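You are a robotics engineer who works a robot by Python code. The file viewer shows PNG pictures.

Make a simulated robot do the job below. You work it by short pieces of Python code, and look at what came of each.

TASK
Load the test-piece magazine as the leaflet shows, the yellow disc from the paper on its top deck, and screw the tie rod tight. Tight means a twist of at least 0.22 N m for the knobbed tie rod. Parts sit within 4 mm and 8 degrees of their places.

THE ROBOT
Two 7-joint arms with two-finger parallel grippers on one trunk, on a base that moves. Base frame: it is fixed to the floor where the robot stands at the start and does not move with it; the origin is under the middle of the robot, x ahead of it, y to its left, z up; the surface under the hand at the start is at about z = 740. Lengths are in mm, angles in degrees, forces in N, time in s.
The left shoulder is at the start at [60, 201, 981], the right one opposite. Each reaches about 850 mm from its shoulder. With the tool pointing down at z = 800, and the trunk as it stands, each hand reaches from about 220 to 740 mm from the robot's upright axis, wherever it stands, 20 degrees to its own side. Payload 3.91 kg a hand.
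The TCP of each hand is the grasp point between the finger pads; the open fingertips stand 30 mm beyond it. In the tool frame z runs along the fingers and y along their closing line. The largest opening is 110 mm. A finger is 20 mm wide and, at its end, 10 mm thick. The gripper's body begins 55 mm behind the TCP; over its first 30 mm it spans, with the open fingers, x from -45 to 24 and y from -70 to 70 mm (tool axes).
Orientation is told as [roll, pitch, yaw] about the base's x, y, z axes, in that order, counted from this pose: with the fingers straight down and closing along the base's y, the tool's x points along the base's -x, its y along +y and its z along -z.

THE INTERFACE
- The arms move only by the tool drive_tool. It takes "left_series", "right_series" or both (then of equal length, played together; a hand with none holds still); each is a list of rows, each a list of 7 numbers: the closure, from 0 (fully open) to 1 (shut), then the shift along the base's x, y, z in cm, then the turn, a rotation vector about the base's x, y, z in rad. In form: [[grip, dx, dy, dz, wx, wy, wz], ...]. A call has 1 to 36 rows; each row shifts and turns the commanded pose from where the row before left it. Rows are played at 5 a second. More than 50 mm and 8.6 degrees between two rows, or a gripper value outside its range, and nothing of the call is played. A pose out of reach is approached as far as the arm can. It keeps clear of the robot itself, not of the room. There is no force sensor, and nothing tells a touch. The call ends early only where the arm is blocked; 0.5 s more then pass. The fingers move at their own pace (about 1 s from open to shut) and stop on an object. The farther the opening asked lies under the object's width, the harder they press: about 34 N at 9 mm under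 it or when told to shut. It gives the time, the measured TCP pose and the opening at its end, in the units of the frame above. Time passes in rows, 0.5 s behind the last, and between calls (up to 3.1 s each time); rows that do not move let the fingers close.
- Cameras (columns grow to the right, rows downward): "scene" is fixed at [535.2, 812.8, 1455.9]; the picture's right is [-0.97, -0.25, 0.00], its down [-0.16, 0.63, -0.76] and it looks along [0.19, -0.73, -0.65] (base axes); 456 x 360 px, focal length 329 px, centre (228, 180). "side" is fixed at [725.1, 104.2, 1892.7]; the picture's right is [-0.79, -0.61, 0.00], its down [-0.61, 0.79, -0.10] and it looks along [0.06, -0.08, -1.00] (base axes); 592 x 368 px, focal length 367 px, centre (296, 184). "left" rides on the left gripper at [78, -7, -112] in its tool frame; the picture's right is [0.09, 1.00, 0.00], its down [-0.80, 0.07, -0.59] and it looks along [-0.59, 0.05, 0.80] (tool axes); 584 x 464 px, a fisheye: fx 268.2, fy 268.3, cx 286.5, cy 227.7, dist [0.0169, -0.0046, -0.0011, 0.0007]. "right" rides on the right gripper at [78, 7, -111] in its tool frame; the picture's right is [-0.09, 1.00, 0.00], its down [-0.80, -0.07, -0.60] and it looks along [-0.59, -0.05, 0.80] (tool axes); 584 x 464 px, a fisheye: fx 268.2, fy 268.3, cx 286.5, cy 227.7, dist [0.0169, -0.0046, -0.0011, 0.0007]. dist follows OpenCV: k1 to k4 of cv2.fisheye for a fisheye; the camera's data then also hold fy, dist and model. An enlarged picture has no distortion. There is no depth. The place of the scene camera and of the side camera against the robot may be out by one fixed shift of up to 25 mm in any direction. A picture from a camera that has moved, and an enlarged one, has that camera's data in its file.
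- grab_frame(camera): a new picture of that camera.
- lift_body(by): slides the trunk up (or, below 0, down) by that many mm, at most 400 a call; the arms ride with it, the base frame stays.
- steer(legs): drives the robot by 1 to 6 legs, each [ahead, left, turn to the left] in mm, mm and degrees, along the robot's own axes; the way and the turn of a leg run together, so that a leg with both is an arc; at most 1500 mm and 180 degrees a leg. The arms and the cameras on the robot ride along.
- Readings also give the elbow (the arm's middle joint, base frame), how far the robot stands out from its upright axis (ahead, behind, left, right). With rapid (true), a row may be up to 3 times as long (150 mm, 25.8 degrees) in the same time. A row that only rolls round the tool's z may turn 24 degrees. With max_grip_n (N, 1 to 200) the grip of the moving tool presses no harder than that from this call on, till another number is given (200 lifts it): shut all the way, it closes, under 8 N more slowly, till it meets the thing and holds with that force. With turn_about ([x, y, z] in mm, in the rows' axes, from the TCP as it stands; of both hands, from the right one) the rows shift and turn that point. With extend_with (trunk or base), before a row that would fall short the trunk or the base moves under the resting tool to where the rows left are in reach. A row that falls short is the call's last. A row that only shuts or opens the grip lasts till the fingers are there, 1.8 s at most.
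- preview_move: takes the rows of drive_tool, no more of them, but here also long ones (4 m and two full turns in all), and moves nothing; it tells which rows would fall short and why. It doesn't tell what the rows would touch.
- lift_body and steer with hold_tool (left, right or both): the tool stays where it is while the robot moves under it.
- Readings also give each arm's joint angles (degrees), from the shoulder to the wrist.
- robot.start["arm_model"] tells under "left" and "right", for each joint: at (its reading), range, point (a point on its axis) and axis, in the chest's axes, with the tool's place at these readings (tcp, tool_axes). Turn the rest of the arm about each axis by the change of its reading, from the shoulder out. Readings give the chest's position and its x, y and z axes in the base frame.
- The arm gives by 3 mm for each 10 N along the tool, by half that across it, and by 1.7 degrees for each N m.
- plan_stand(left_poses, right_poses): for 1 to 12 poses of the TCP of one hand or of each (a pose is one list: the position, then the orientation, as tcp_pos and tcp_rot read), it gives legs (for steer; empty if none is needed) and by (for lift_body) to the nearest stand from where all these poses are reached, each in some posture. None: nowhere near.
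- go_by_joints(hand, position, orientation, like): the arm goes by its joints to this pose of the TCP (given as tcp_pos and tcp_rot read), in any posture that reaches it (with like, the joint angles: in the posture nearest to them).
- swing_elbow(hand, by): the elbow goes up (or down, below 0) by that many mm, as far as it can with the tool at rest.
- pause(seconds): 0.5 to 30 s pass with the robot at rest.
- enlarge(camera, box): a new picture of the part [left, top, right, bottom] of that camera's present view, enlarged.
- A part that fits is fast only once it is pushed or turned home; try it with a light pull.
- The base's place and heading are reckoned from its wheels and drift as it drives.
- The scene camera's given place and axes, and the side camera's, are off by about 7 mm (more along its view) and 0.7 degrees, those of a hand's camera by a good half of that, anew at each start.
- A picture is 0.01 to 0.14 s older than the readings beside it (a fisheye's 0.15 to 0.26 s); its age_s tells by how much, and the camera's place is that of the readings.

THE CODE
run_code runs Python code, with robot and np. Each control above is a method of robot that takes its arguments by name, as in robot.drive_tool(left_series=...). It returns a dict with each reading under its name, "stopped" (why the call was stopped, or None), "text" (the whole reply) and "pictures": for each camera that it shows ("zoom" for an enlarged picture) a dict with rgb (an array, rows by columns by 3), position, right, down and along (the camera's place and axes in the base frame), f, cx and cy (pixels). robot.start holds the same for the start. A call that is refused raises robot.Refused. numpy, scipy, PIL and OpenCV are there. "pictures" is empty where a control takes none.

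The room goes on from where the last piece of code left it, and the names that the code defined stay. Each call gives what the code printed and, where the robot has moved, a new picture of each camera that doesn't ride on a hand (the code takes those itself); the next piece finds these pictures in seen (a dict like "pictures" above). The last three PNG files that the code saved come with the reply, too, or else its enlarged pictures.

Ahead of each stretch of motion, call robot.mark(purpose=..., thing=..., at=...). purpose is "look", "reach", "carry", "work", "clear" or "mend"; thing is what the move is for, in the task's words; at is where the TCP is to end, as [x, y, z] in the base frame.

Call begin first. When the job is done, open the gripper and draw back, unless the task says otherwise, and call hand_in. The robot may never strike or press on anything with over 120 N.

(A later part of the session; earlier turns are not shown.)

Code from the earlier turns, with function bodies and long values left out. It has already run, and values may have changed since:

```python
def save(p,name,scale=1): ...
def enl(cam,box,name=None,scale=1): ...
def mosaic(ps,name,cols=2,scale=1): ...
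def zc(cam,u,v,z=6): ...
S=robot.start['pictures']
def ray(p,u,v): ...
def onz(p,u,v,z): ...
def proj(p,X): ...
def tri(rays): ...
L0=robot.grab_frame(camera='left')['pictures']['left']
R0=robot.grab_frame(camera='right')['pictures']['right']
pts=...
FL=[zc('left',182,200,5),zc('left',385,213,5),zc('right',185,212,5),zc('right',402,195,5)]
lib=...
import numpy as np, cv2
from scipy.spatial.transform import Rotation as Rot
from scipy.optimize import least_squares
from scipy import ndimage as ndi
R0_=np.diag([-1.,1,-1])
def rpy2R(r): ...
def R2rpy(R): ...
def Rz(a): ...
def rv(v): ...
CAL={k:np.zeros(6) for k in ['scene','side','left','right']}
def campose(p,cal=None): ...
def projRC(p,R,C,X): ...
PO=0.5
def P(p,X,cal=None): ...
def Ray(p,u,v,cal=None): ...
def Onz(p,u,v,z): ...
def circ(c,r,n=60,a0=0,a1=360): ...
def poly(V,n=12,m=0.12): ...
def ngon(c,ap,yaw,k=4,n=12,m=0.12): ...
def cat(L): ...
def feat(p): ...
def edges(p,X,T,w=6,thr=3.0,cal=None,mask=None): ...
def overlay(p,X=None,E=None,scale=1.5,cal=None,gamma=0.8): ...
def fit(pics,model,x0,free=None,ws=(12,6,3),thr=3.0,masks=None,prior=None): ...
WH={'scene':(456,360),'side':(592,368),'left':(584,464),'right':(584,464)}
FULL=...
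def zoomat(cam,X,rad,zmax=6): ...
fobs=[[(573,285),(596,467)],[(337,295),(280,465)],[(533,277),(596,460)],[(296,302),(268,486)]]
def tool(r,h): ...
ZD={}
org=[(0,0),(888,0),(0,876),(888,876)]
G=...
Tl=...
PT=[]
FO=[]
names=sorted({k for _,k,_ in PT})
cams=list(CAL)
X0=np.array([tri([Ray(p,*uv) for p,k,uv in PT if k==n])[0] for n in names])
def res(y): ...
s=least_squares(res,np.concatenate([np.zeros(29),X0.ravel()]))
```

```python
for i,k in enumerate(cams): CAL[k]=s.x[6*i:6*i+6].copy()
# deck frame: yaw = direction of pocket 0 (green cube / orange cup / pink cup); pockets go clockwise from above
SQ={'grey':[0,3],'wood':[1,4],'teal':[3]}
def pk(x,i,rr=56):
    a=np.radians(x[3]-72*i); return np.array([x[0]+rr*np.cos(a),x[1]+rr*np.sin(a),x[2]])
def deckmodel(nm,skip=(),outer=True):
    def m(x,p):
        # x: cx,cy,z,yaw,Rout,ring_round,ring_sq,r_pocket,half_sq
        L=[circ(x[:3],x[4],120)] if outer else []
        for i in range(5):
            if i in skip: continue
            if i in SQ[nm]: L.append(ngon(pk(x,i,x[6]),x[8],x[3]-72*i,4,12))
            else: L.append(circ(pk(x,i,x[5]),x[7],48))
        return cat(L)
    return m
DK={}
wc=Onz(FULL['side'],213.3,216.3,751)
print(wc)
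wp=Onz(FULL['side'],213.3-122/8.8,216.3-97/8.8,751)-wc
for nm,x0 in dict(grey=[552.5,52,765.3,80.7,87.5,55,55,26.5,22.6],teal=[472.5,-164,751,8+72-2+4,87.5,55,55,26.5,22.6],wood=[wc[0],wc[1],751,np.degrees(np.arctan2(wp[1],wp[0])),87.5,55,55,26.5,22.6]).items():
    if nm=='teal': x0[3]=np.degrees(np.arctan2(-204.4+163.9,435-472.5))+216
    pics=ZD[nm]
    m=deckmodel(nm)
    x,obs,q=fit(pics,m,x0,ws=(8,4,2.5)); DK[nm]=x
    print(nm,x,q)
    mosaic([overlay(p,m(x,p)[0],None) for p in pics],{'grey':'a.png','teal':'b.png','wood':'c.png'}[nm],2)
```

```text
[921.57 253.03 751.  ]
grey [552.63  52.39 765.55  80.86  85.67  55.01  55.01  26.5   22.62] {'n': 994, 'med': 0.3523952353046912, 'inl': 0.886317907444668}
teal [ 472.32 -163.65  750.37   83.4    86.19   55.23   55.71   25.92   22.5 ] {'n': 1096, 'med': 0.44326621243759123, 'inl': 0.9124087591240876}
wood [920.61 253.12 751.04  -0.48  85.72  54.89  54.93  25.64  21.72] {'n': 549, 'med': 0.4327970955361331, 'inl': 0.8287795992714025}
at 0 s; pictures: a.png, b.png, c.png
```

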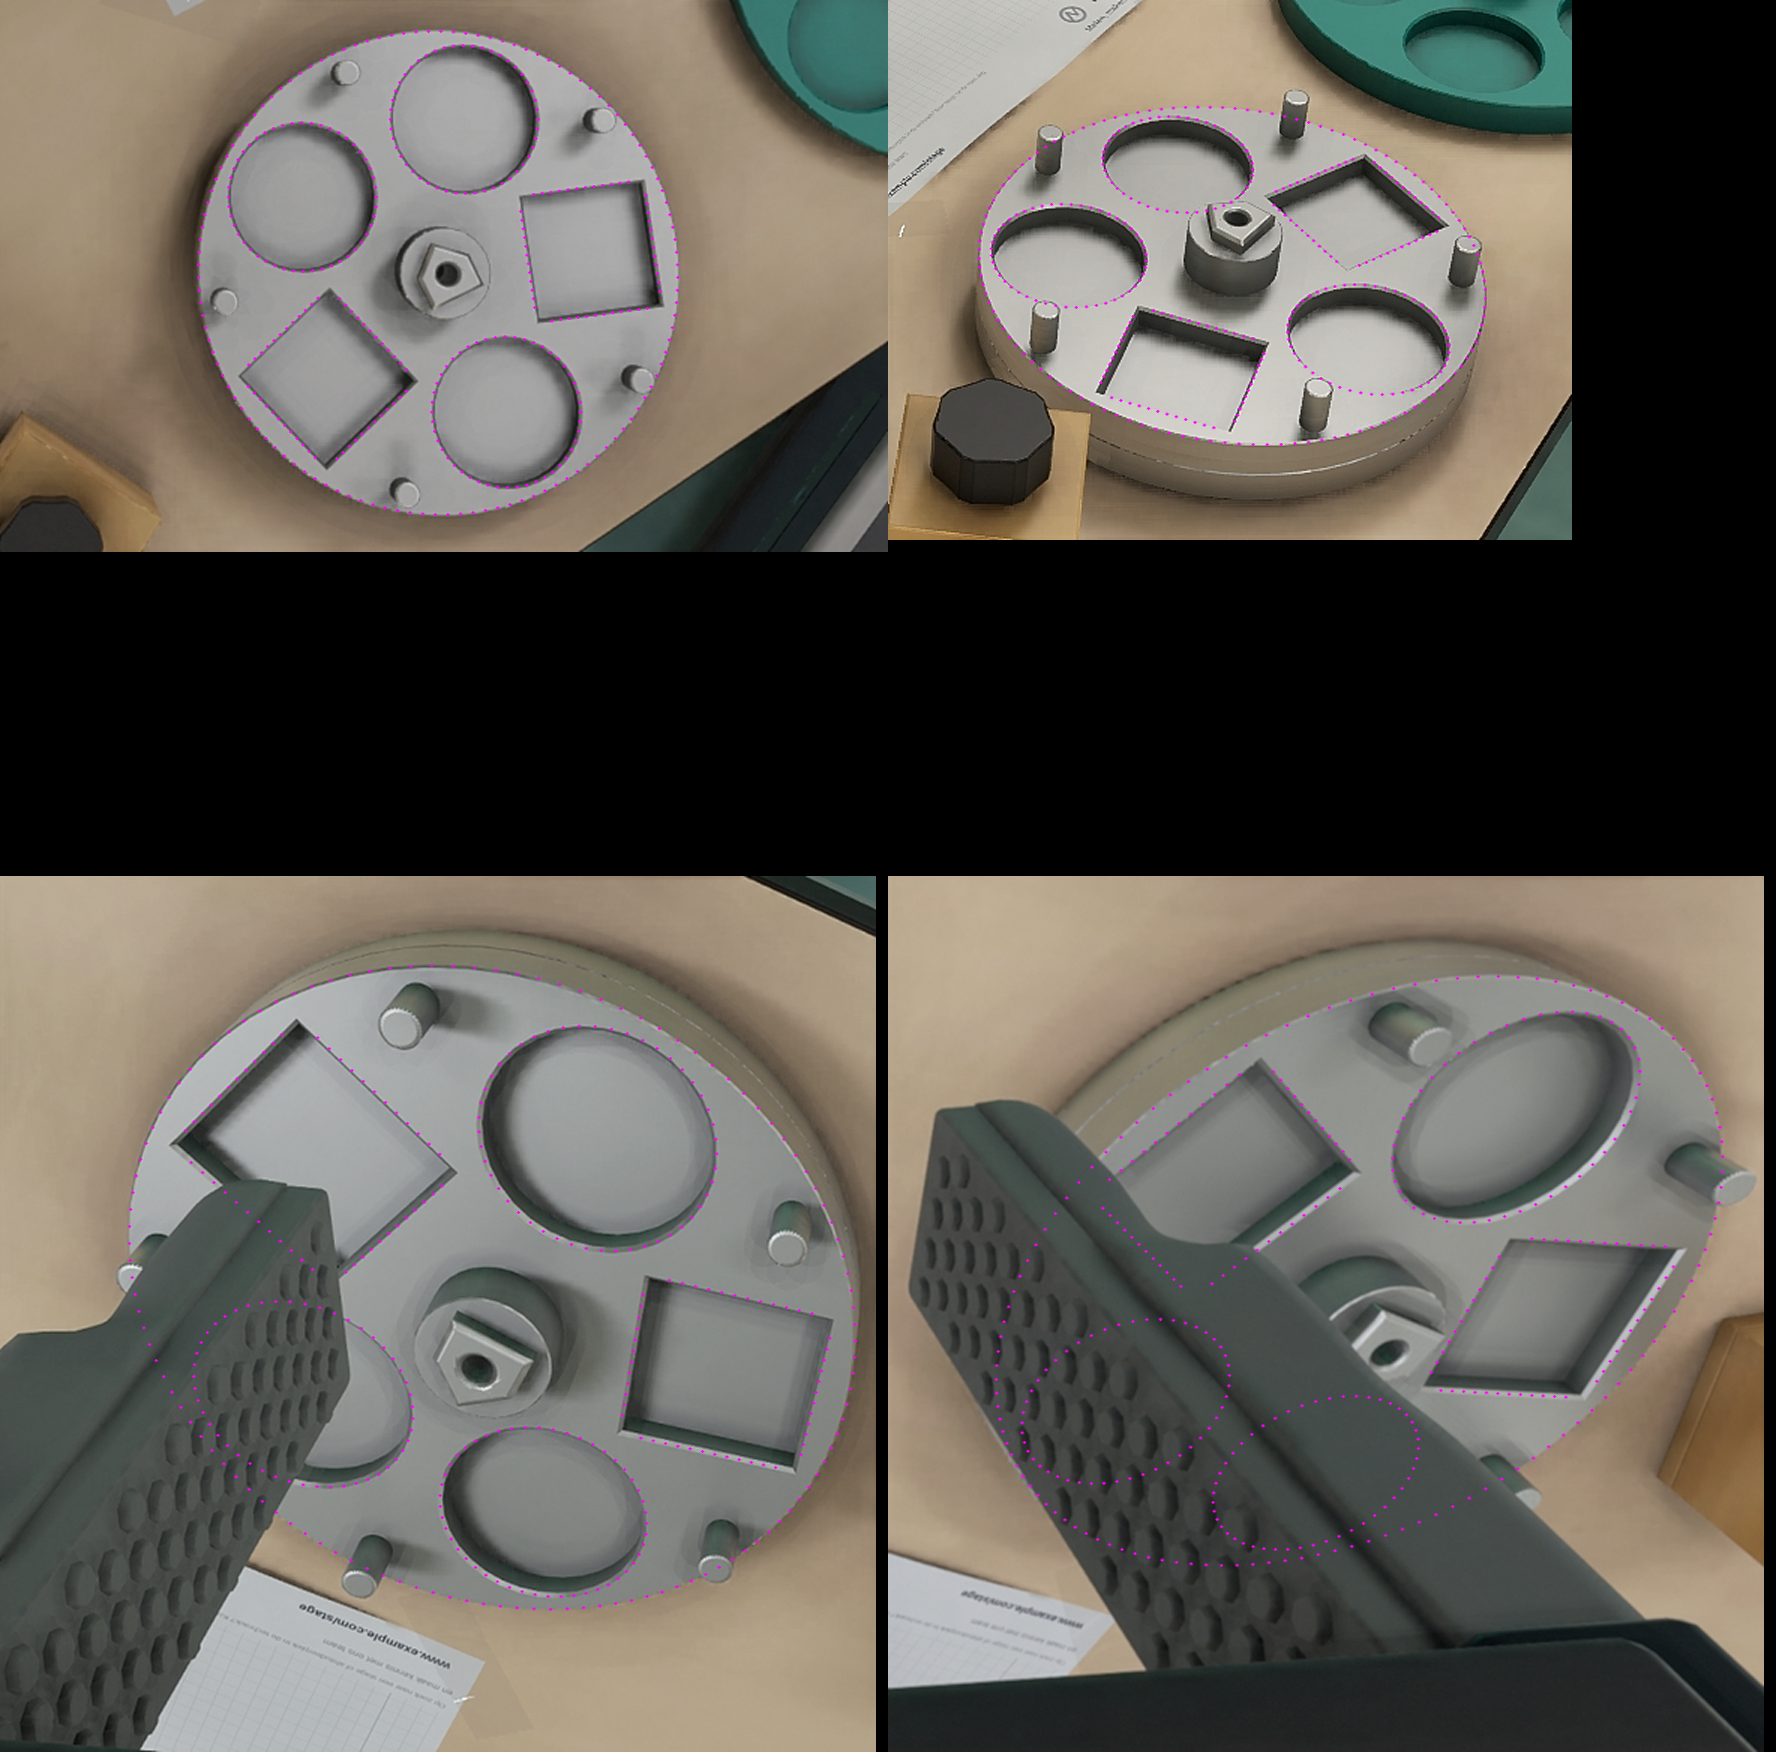

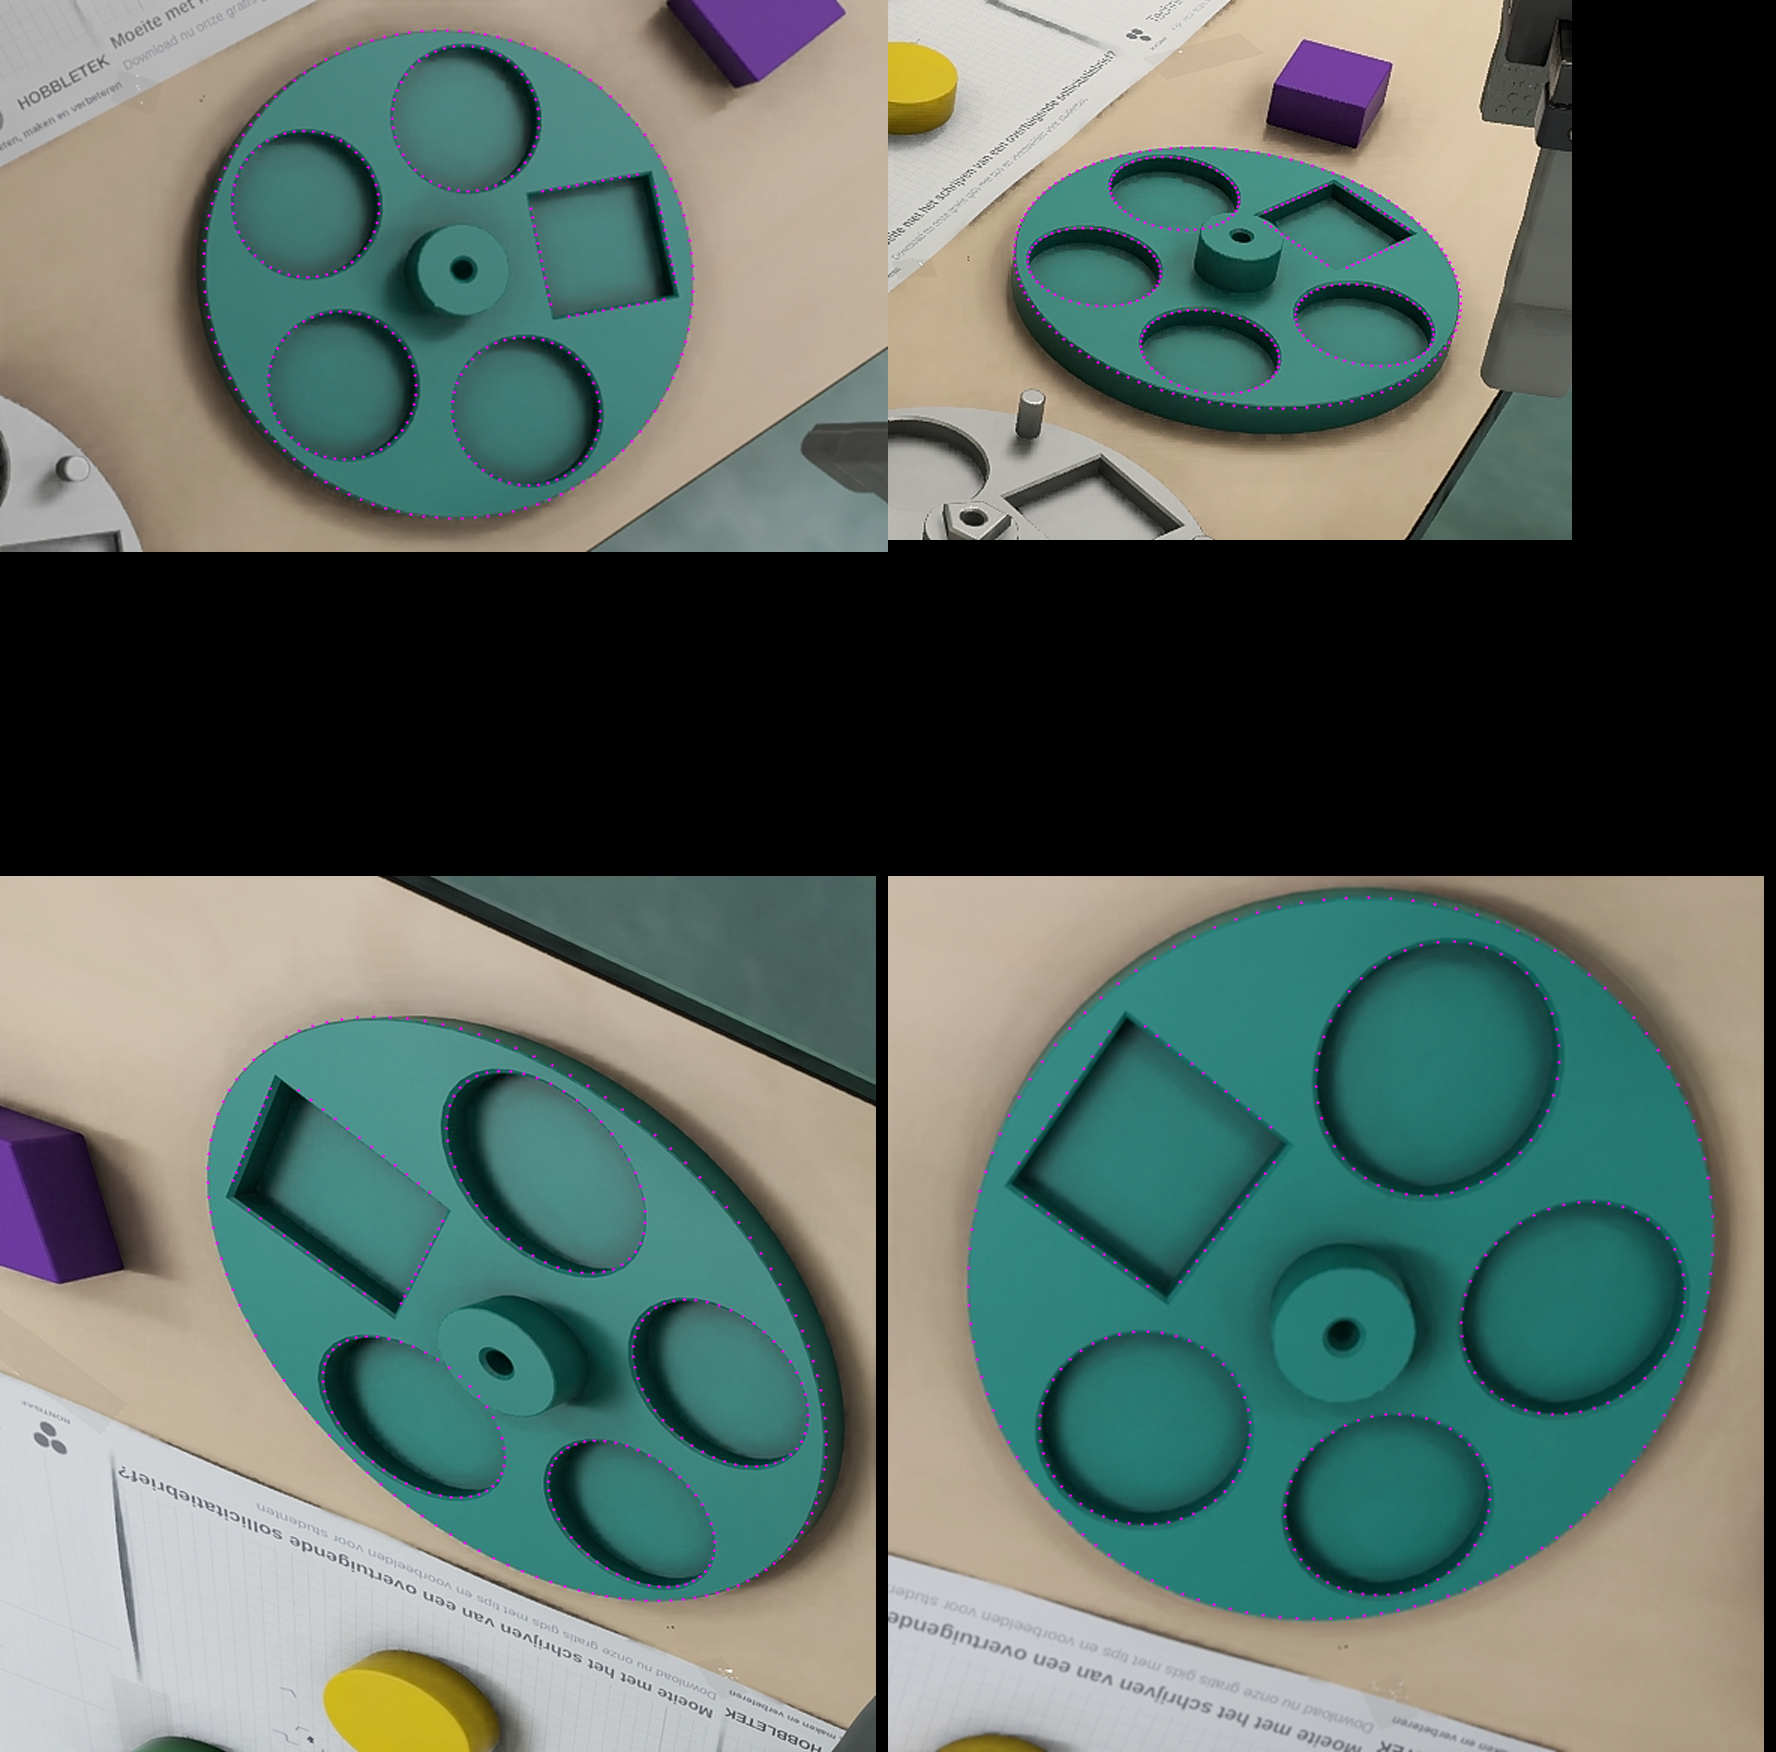

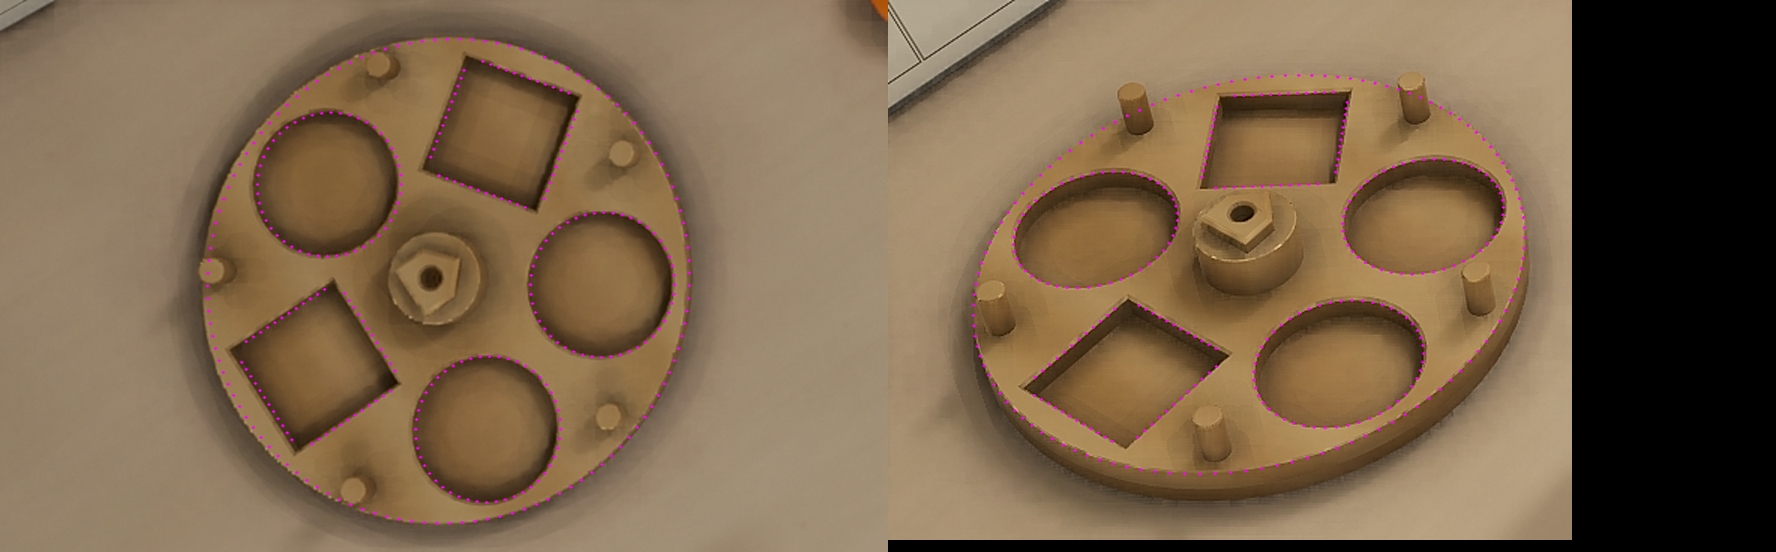

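```python
KIND=dict(purple='cube',yellow='disc',gcup='cup',black='disc',red='cube',pink='cup',bcup='cup',orange='disc',white='cube',wcup='cup',ocup='cup',bdisc='disc',bcube='cube',gcube='cube',gdisc='disc')
ZP={}
for k in list(KIND)+['rod']:
    c=Onz(FULL['side'],*pts[k],760 if k!='rod' else 830)
    ZP[k]=[zoomat(cam,c,45) for cam in ('side','scene')]
def crop(p,X,half=70,scale=2.5,M=None):
    im=overlay(p,M,None,scale); u,v=P(p,X)[0]*scale; h=int(half*scale)
    im=cv2.copyMakeBorder(im,h,h,h,h,cv2.BORDER_CONSTANT); u=int(u);v=int(v)
    return im[v:v+2*h,u:u+2*h]
def pmodel(kind):
    if kind=='cube': return lambda x,p: ngon(x[:3],x[3],x[4],4,14)
    return lambda x,p: circ(x[:3],x[3],60)
def score(p,X,T):
    F=feat(p); q=P(p,X); t=P(p,X+T*0.2)-q; t/=np.linalg.norm(t,axis=1)[:,None]; n=np.stack([t[:,1],-t[:,0]],-1)
    def S_(G): return np.stack([ndi.map_coordinates(F[...,i],[G[:,1]-PO,G[:,0]-PO],order=1,mode='nearest') for i in range(3)],-1)
    return np.sqrt(np.linalg.norm(S_(q+1.2*n)-S_(q-1.2*n),axis=1)).mean()
PC={}
for k,kind in KIND.items():
    m=pmodel(kind); ps=ZP[k]; c=Onz(FULL['side'],*pts[k],760); best=(-1,None)
    for yaw in (np.arange(0,90,6) if kind=='cube' else [0]):
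        for dx in np.arange(-6,6.1,1.5):
            for dy in np.arange(-6,6.1,1.5):
                x=np.array([c[0]+dx,c[1]+dy,760,20.3 if kind=='cube' else 24.2,yaw]); sc=score(ps[0],*m(x,None))
                if sc>best[0]: best=(sc,x)
    x,_,_=fit(ps[:1],m,best[1],[0,1,3]+([4] if kind=='cube' else []),ws=(4,2.5))
    uv=P(ps[0],x[:3])[0]; bs=[]
    for z in np.arange(750,772,0.5):
        y=x.copy(); y[:3]=Onz(ps[0],*uv,z); bs.append((score(ps[1],*m(y,None)),y))
    x=max(bs,key=lambda a:a[0])[1]
    x,_,q=fit(ps,m,x,[0,1,2,3]+([4] if kind=='cube' else []),ws=(3,2))
    PC[k]=x; print(k,x,q)
tiles=[]
for k in KIND:
    for p in ZP[k]: tiles.append(crop(p,PC[k][:3],62,2.4,pmodel(KIND[k])(PC[k],None)[0][::2]))
mosaic(tiles,'a.png',6)
mosaic(ZP['rod'],'b.png',2,2)
```

```text
purple [ 440.32 -307.6   757.72   19.96   75.03] {'n': 92, 'med': 0.19770186898183573, 'inl': 0.9891304347826086}
yellow [ 620.25 -268.89  753.7    24.31    0.  ] {'n': 99, 'med': 0.11555264693341094, 'inl': 0.98989898989899}
gcup [ 669.51 -376.71  758.84   23.5     0.  ] {'n': 94, 'med': 0.3023422384871275, 'inl': 0.9787234042553191}
black [ 707.21 -466.23  753.27   24.07    0.  ] {'n': 98, 'med': 0.14467020730936048, 'inl': 0.9897959183673469}
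red [ 806.03 -273.52  757.67   19.95   47.56] {'n': 104, 'med': 0.14553201748974026, 'inl': 1.0}
pink [ 749.38 -135.59  759.07   23.07    0.  ] {'n': 102, 'med': 0.14423100517153953, 'inl': 1.0}
bcup [832.53 -65.4  759.6   23.95   0.  ] {'n': 90, 'med': 0.23350716289126328, 'inl': 0.9888888888888889}
orange [851.77  60.76 753.67  24.64   0.  ] {'n': 83, 'med': 0.369454082522321, 'inl': 0.963855421686747}
white [857.73 480.51 760.62  19.9   51.76] {'n': 70, 'med': 0.11322030979462305, 'inl': 0.9714285714285714}
wcup [1059.43 -205.87  762.09   23.74    0.  ] {'n': 93, 'med': 0.5184564853320641, 'inl': 0.9032258064516129}
ocup [1038.49 -288.3   762.09   23.67    0.  ] {'n': 93, 'med': 0.37646826927214105, 'inl': 0.956989247311828}
bdisc [1029.08 -365.59  756.69   24.54    0.  ] {'n': 99, 'med': 0.2616166320611855, 'inl': 0.98989898989899}
bcube [ 949.44 -318.25  761.41   20.29   -2.52] {'n': 81, 'med': 0.12696228548789695, 'inl': 0.9506172839506173}
gcube [ 971.1  -254.01  759.96   20.41   70.06] {'n': 75, 'med': 0.11492977517036825, 'inl': 0.9333333333333333}
gdisc [ 990.54 -182.99  756.81   24.46    0.  ] {'n': 96, 'med': 0.3339666993480781, 'inl': 0.9791666666666666}
at 0 s; pictures: a.png
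```

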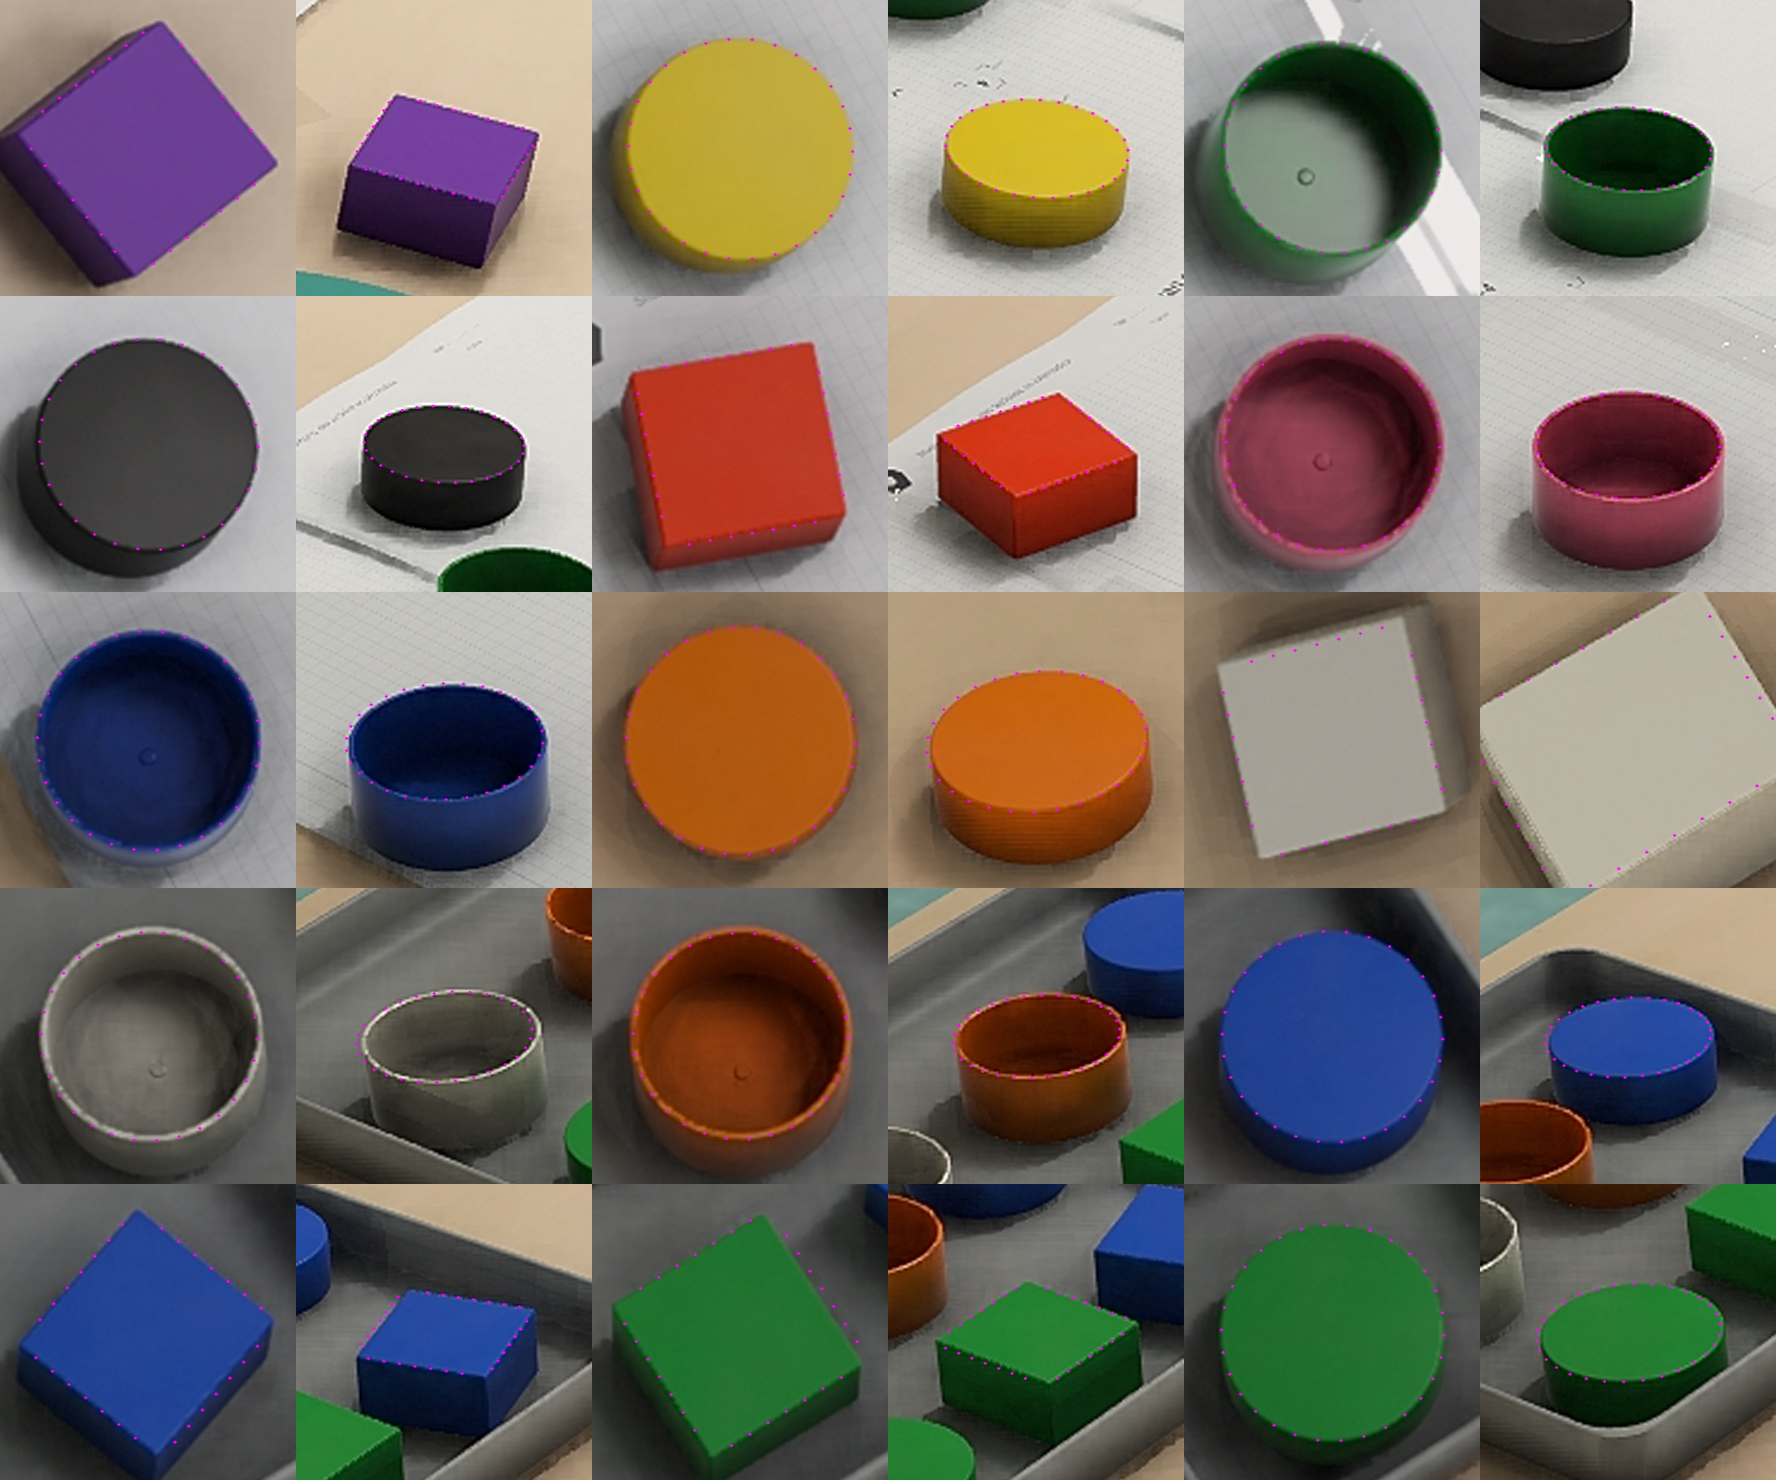

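```python
g=DK['grey']
pz=zoomat('left',[g[0],g[1],780],28); pz2=zoomat('left',pk(g,0,55),36); pz3=zoomat('right',[472.5,-164,765],28); pr=zoomat('left',[606,215,800],60)
mosaic([pz,pz2,pz3,pr],'a.png',2,1.5)
ZP['rod']=[zoomat('side',[606,215,815],45),zoomat('scene',[606,215,790],45),pr]
mosaic(ZP['rod'][:2],'b.png',2,1.5)
pw=zoomat('side',[920.6,253,770],20); 
save(pw,'c.png',3)
```

```text
at 0 s; pictures: a.png, b.png, c.png
```

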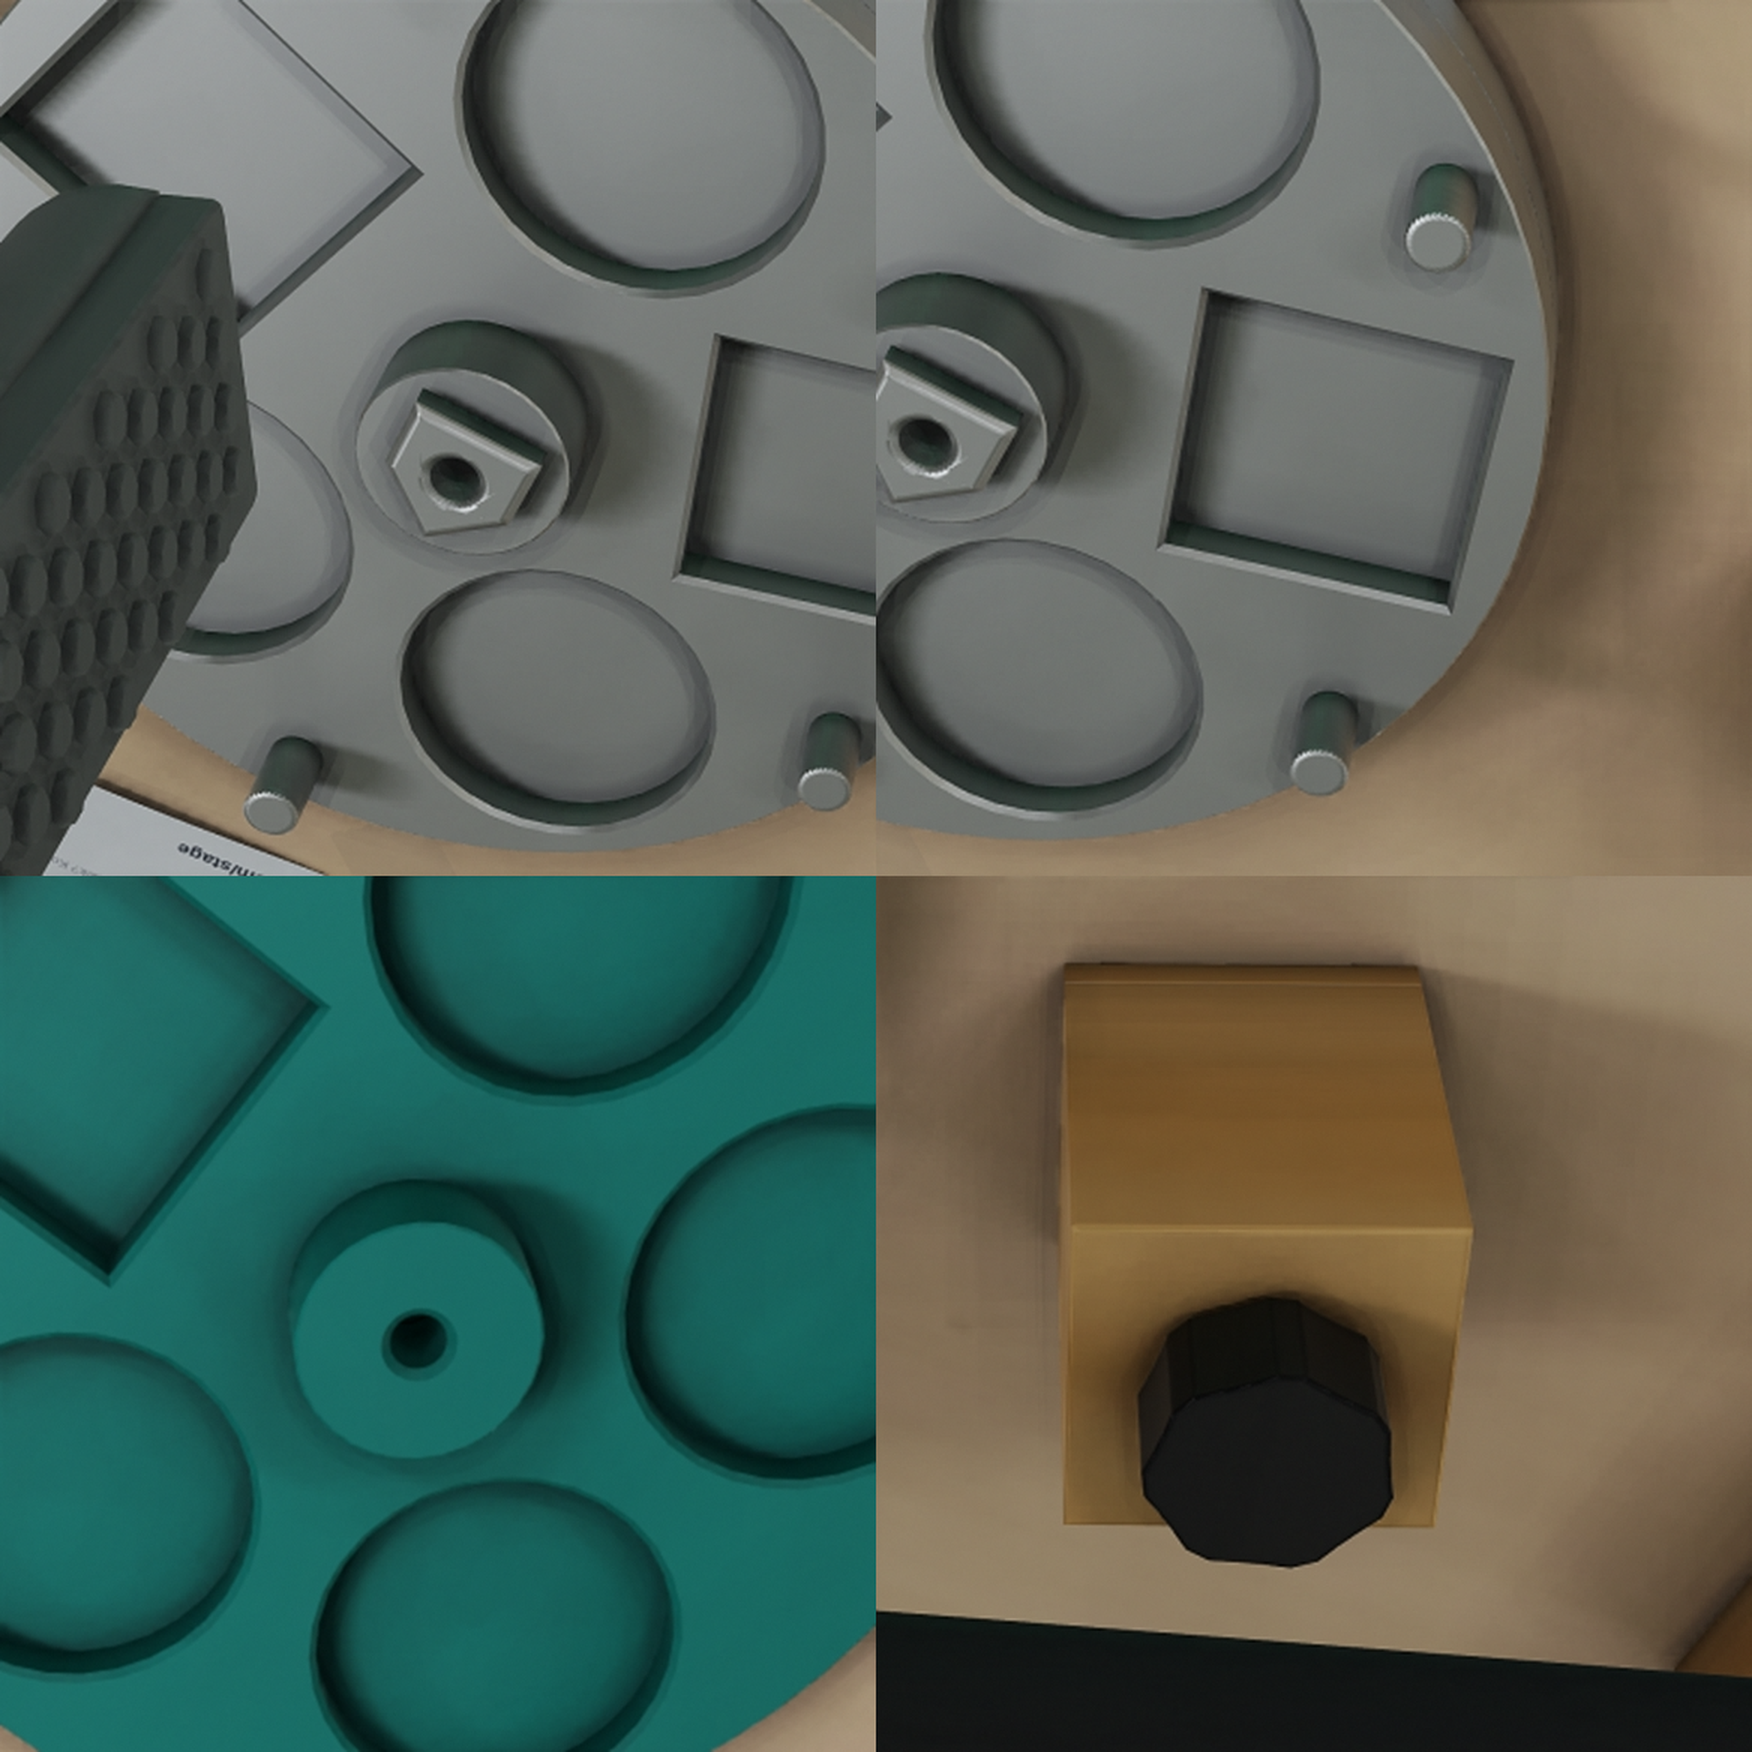

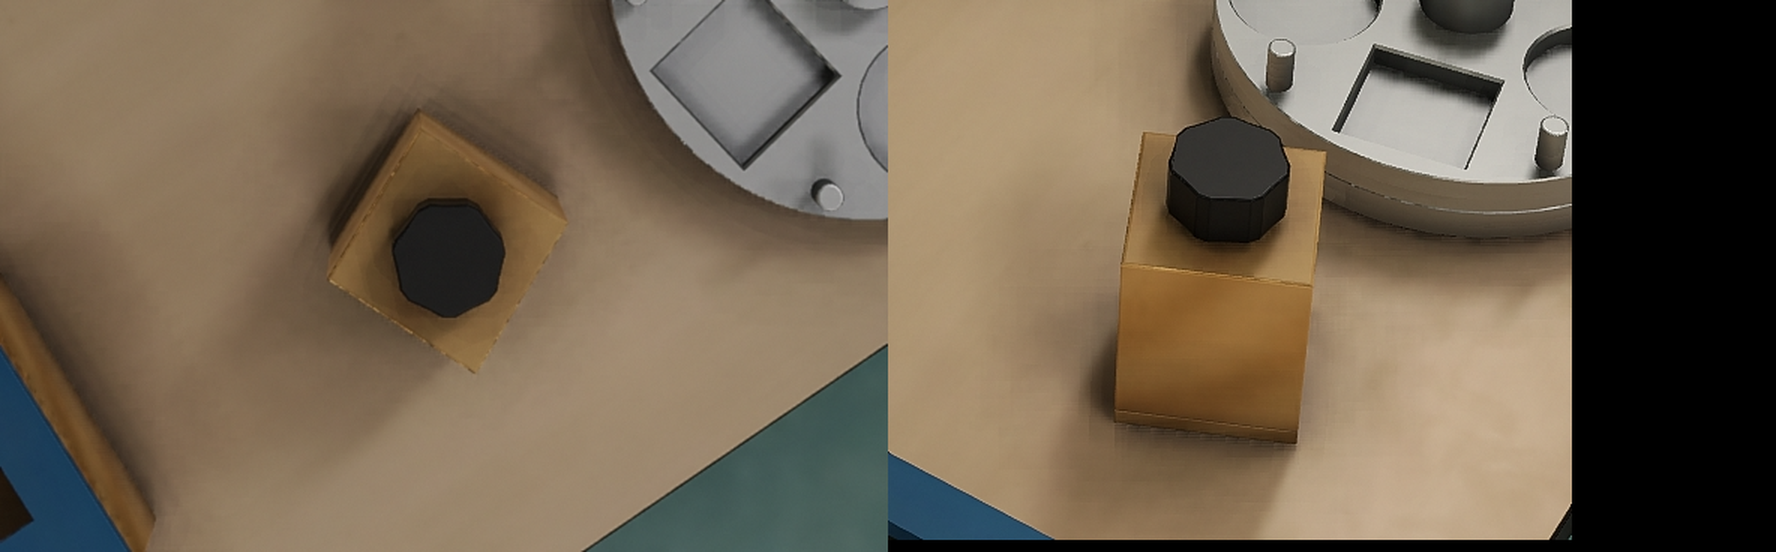

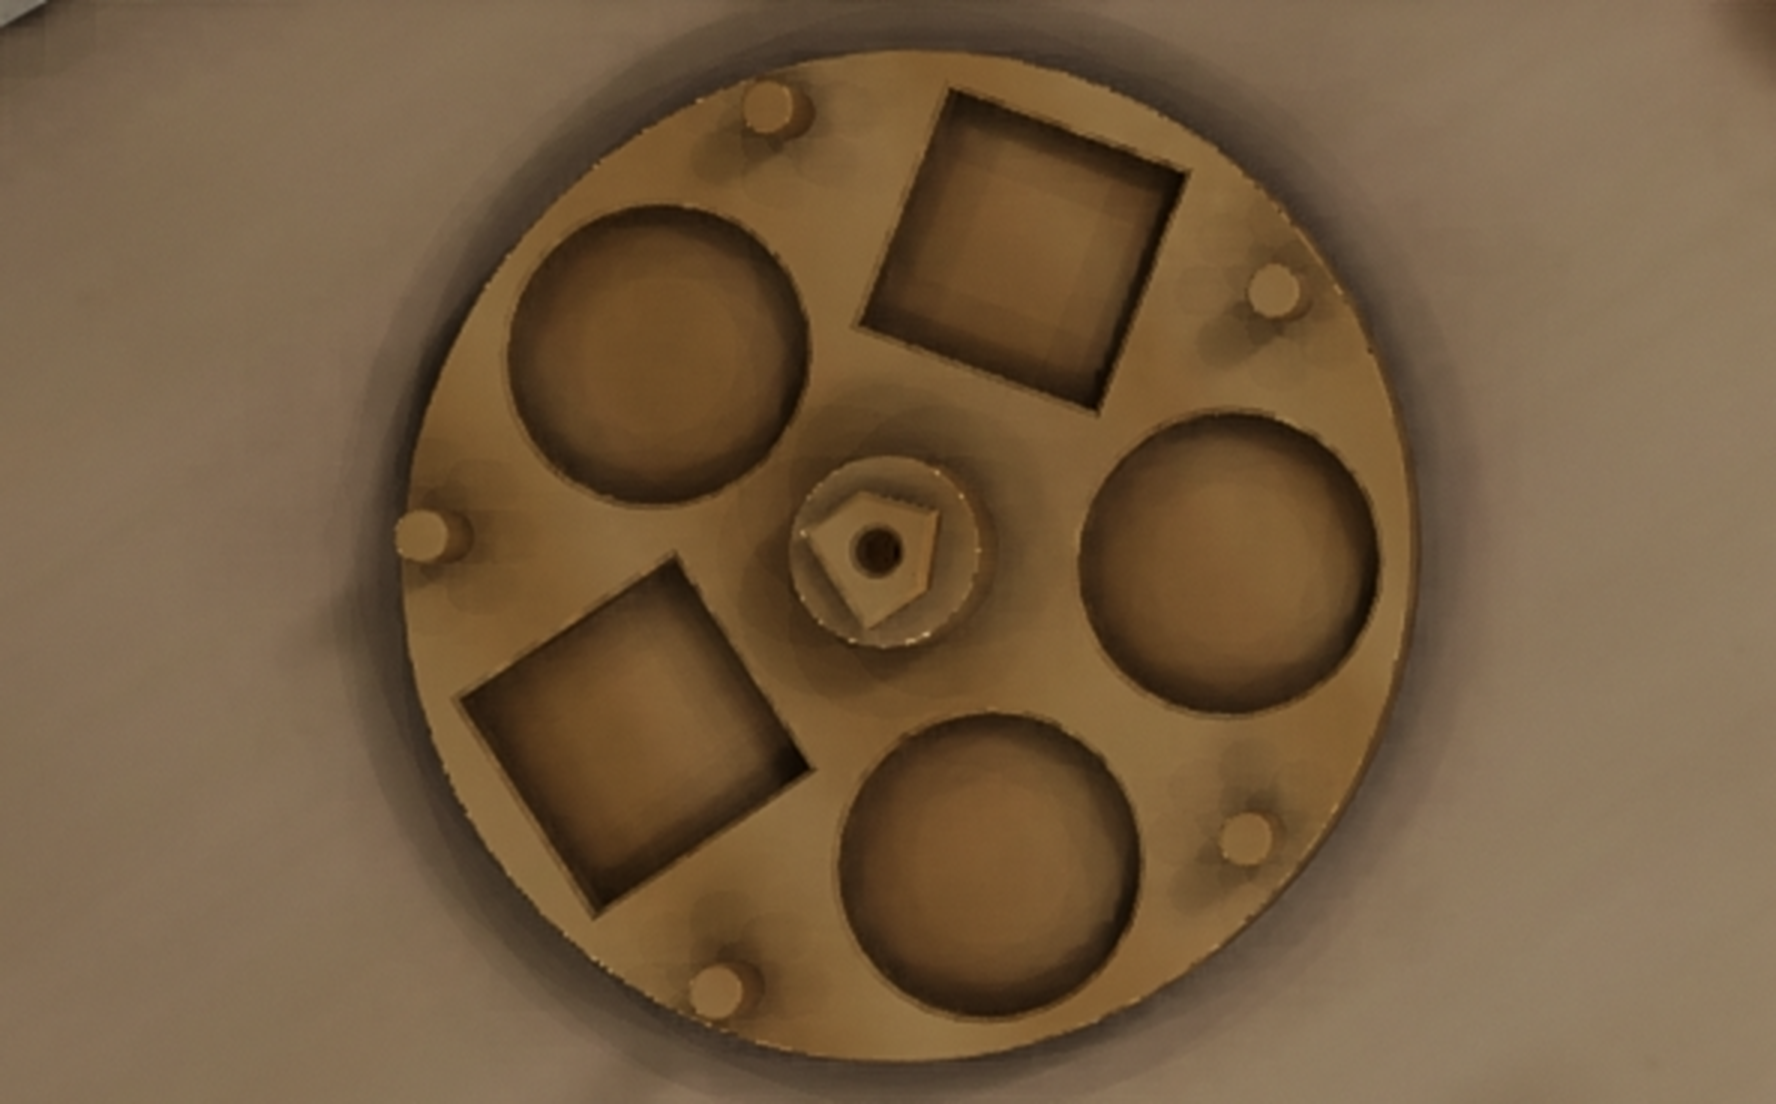

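```python
def zat(p,uv,xy):
    o,d=Ray(p,*uv); s_=((np.array(xy[:2])-o[:2])@d[:2])/(d[:2]@d[:2]); return o[2]+s_*d[2]
m15=lambda u,v,ou=0,ov=0:((u-ou)/1.5,(v-ov)/1.5)
# pocket depth: far wall of green square
A=Onz(pz2,*m15(1168,541,876),764.5); B=Onz(pz2,*m15(1449,605,876),764.5)
print('inner corners',A,B,np.linalg.norm(A-B),'floor z',zat(pz2,m15(1173,519,876),A),zat(pz2,m15(1452,580,876),B))
for uv in [(417,403),(544,465),(508,523),(426,535),(390,468)]:
    X=Onz(pz,*m15(*uv),785.8)-[g[0],g[1],0]; print('key',np.hypot(*X[:2]),np.degrees(np.arctan2(X[1],X[0]))-g[3])
w=DK['wood']
for uv in [(802,533),(862,489),(939,512),(927,589),(867,631)]:
    X=Onz(pw,uv[0]/3,uv[1]/3,772)-[w[0],w[1],0]; print('wkey',np.hypot(*X[:2]),np.degrees(np.arctan2(X[1],X[0]))-w[3])
x,_,q=fit([pz,ZD['grey'][0],ZD['grey'][1]],lambda x,p:circ(x[:3],x[3]),[g[0],g[1],781,16],ws=(4,2)); print('grey hub',x,q)
x,_,q=fit([pz3]+ZD['teal'][:3],lambda x,p:circ(x[:3],x[3]),[472.5,-163.9,767,16],ws=(4,2)); print('teal hub',x,q)
x,_,q=fit([pz3]+ZD['teal'][:3],lambda x,p:circ(x[:3],x[3]),[472.5,-163.9,767,5],ws=(2,2)); print('teal hole',x,q, np.linalg.norm(Onz(pz3,*m15(388,1340,0,876),766)-Onz(pz3,*m15(447,1340,0,876),766)))
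ps=ZP['rod']
kt,e=tri([Ray(ps[0],*m15(449,261)),Ray(ps[1],*m15(1229,157,888)),Ray(ps[2],*m15(1268,1472,876,876))]); print('knob top',kt,e)
print('stand corner',tri([Ray(ps[0],*m15(475,374)),Ray(ps[1],*m15(1311,285,888)),Ray(ps[2],*m15(1473,1227,876,876))]))
print('stand corner',tri([Ray(ps[0],*m15(329,281)),Ray(ps[1],*m15(1122,263,888)),Ray(ps[2],*m15(1435,1527,876,876))]))
best=max(((sum(score(p,*ngon(kt,ap,a,8,6,0.2)) for p in ps),ap,a) for a in range(0,45,2) for ap in np.arange(16,20,0.5)))
KN,_,q=fit(ps,lambda x,p:ngon(x[:3],x[3],x[4],8,6,0.2),[*kt,best[1],best[2]],ws=(4,2)); print('knob',KN,q)
# table edge
E1=Onz(FULL['side'],215,368,738);E2=Onz(FULL['side'],592,130,738); print(E1,E2)
pe=zoomat('side',[430,20,738],100); 
tx=[Onz(ZD['grey'][0],*m15(580,551),738),Onz(ZD['grey'][0],*m15(887,343),738),Onz(ZD['teal'][0],*m15(887,349),738),Onz(ps[0],*m15(584,551),738)];print(tx)
# arm model
AM=robot.start['arm_model']
def fk(h,q):
    m=AM[h]; R=np.eye(3);t=np.zeros(3); pts_=[];ax=[]
    for i in range(7):
        a=np.array(m['axis'][i]);a/=np.linalg.norm(a);p_=np.array(m['point'][i])
        pts_.append(R@p_+t);ax.append(R@a)
        Ri=rv(a*np.radians(q[i]-m['at'][i])); t=R@(p_-Ri@p_)+t; R=R@Ri
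    return R@np.array(m['tool_axes']).T,R@np.array(m['tcp'])+t,np.array(pts_),np.array(ax)
def ik(h,Rt,pt,q0=None,it=60,marg=4):
    m=AM[h]; rg=np.array(m['range']); lo=rg[:,0]+marg;hi=rg[:,1]-marg
    q=np.array(m['at'] if q0 is None else q0,float)
    for _ in range(it):
        R,t,ps_,ax=fk(h,q)
        e=np.concatenate([(pt-t)/300,Rot.from_matrix(Rt@R.T).as_rotvec()])
        if np.linalg.norm(e)<5e-4: break
        J=np.vstack([np.cross(ax,t-ps_).T/300,ax.T])
        for _2 in range(2):
            dq=np.degrees(J.T@np.linalg.solve(J@J.T+0.003*np.eye(6),e))
            bl=((q<=lo)&(dq<0))|((q>=hi)&(dq>0))
            if not bl.any(): break
            J[:,bl]=0
        dq*=min(1,20/max(np.abs(dq).max(),1e-9)); q=np.clip(q+dq,lo,hi)
    return q,np.linalg.norm(e)*300
P_=np.array(AM['right']['point']); print(np.linalg.norm(P_[3]-P_[1]),np.linalg.norm(P_[5]-P_[3]),np.linalg.norm(np.array(AM['right']['tcp'])-P_[5]))
for q4 in (2,10,20,30,40,152):
    q=np.array(AM['right']['at']);q[3]=q4; _,_,pp,_=fk('right',q); print(q4,np.linalg.norm(pp[5]-pp[1]))
```

```text
inner corners [579.43  81.9  764.5 ] [586.71 124.77 764.5 ] 43.48556807189223 floor z 758.2319690118129 757.3750741745473
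key 13.025322026130077 -237.89296543605764
key 13.370198245864309 23.97333597815063
key 10.045137324925825 -36.18284489363842
key 11.790803182117445 -108.05442877569774
key 9.904099100003771 -174.58826547315078
wkey 14.616043360703273 24.735942310075682
wkey 11.545217316786308 -30.14297227464308
wkey 11.102888007210119 -103.88763835039222
wkey 9.226201188702014 177.22057783730432
wkey 13.36066620691666 115.2847977554727
grey hub [552.6   52.35 781.43  15.68] {'n': 153, 'med': 0.3569206030327656, 'inl': 0.9869281045751634}
teal hub [ 472.29 -163.75  767.06   15.8 ] {'n': 194, 'med': 0.3381196345080766, 'inl': 0.9896907216494846}
teal hole [ 472.45 -163.62  767.47    4.84] {'n': 200, 'med': 0.1841773740976819, 'inl': 1.0} 7.618993291113254
knob top [608.67 208.84 829.05] [np.float64(0.6837534388297074), np.float64(0.45558598892093394), np.float64(0.5909103561774224)]
stand corner (array([578.68, 234.15, 808.81]), [np.float64(0.46770547000986185), np.float64(0.6183224091554643), np.float64(0.4546285229540671)])
stand corner (array([633.48, 239.32, 809.45]), [np.float64(0.5950268376939152), np.float64(0.3401147006280963), np.float64(0.5126007936913768)])
knob [608.41 208.88 829.27  17.07   3.75] {'n': 93, 'med': 0.5813679526716496, 'inl': 0.9139784946236559}
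[636.98 604.55 738.  ] [ 141.13 -688.79  738.  ]
[array([447.71, 100.57, 738.  ]), array([403.11, -27.8 , 738.  ]), array([ 330.19, -239.22,  738.  ]), array([505.05, 267.32, 738.  ])]
338.02675929576935 312.0352704423011 205.000390243531
2 649.9641280919661
10 647.5970574256143
20 640.2114997979794
30 627.9618436553345
40 610.9418141213694
152 159.3257724086282
at 0 s; pictures: 093_zoom.png
```

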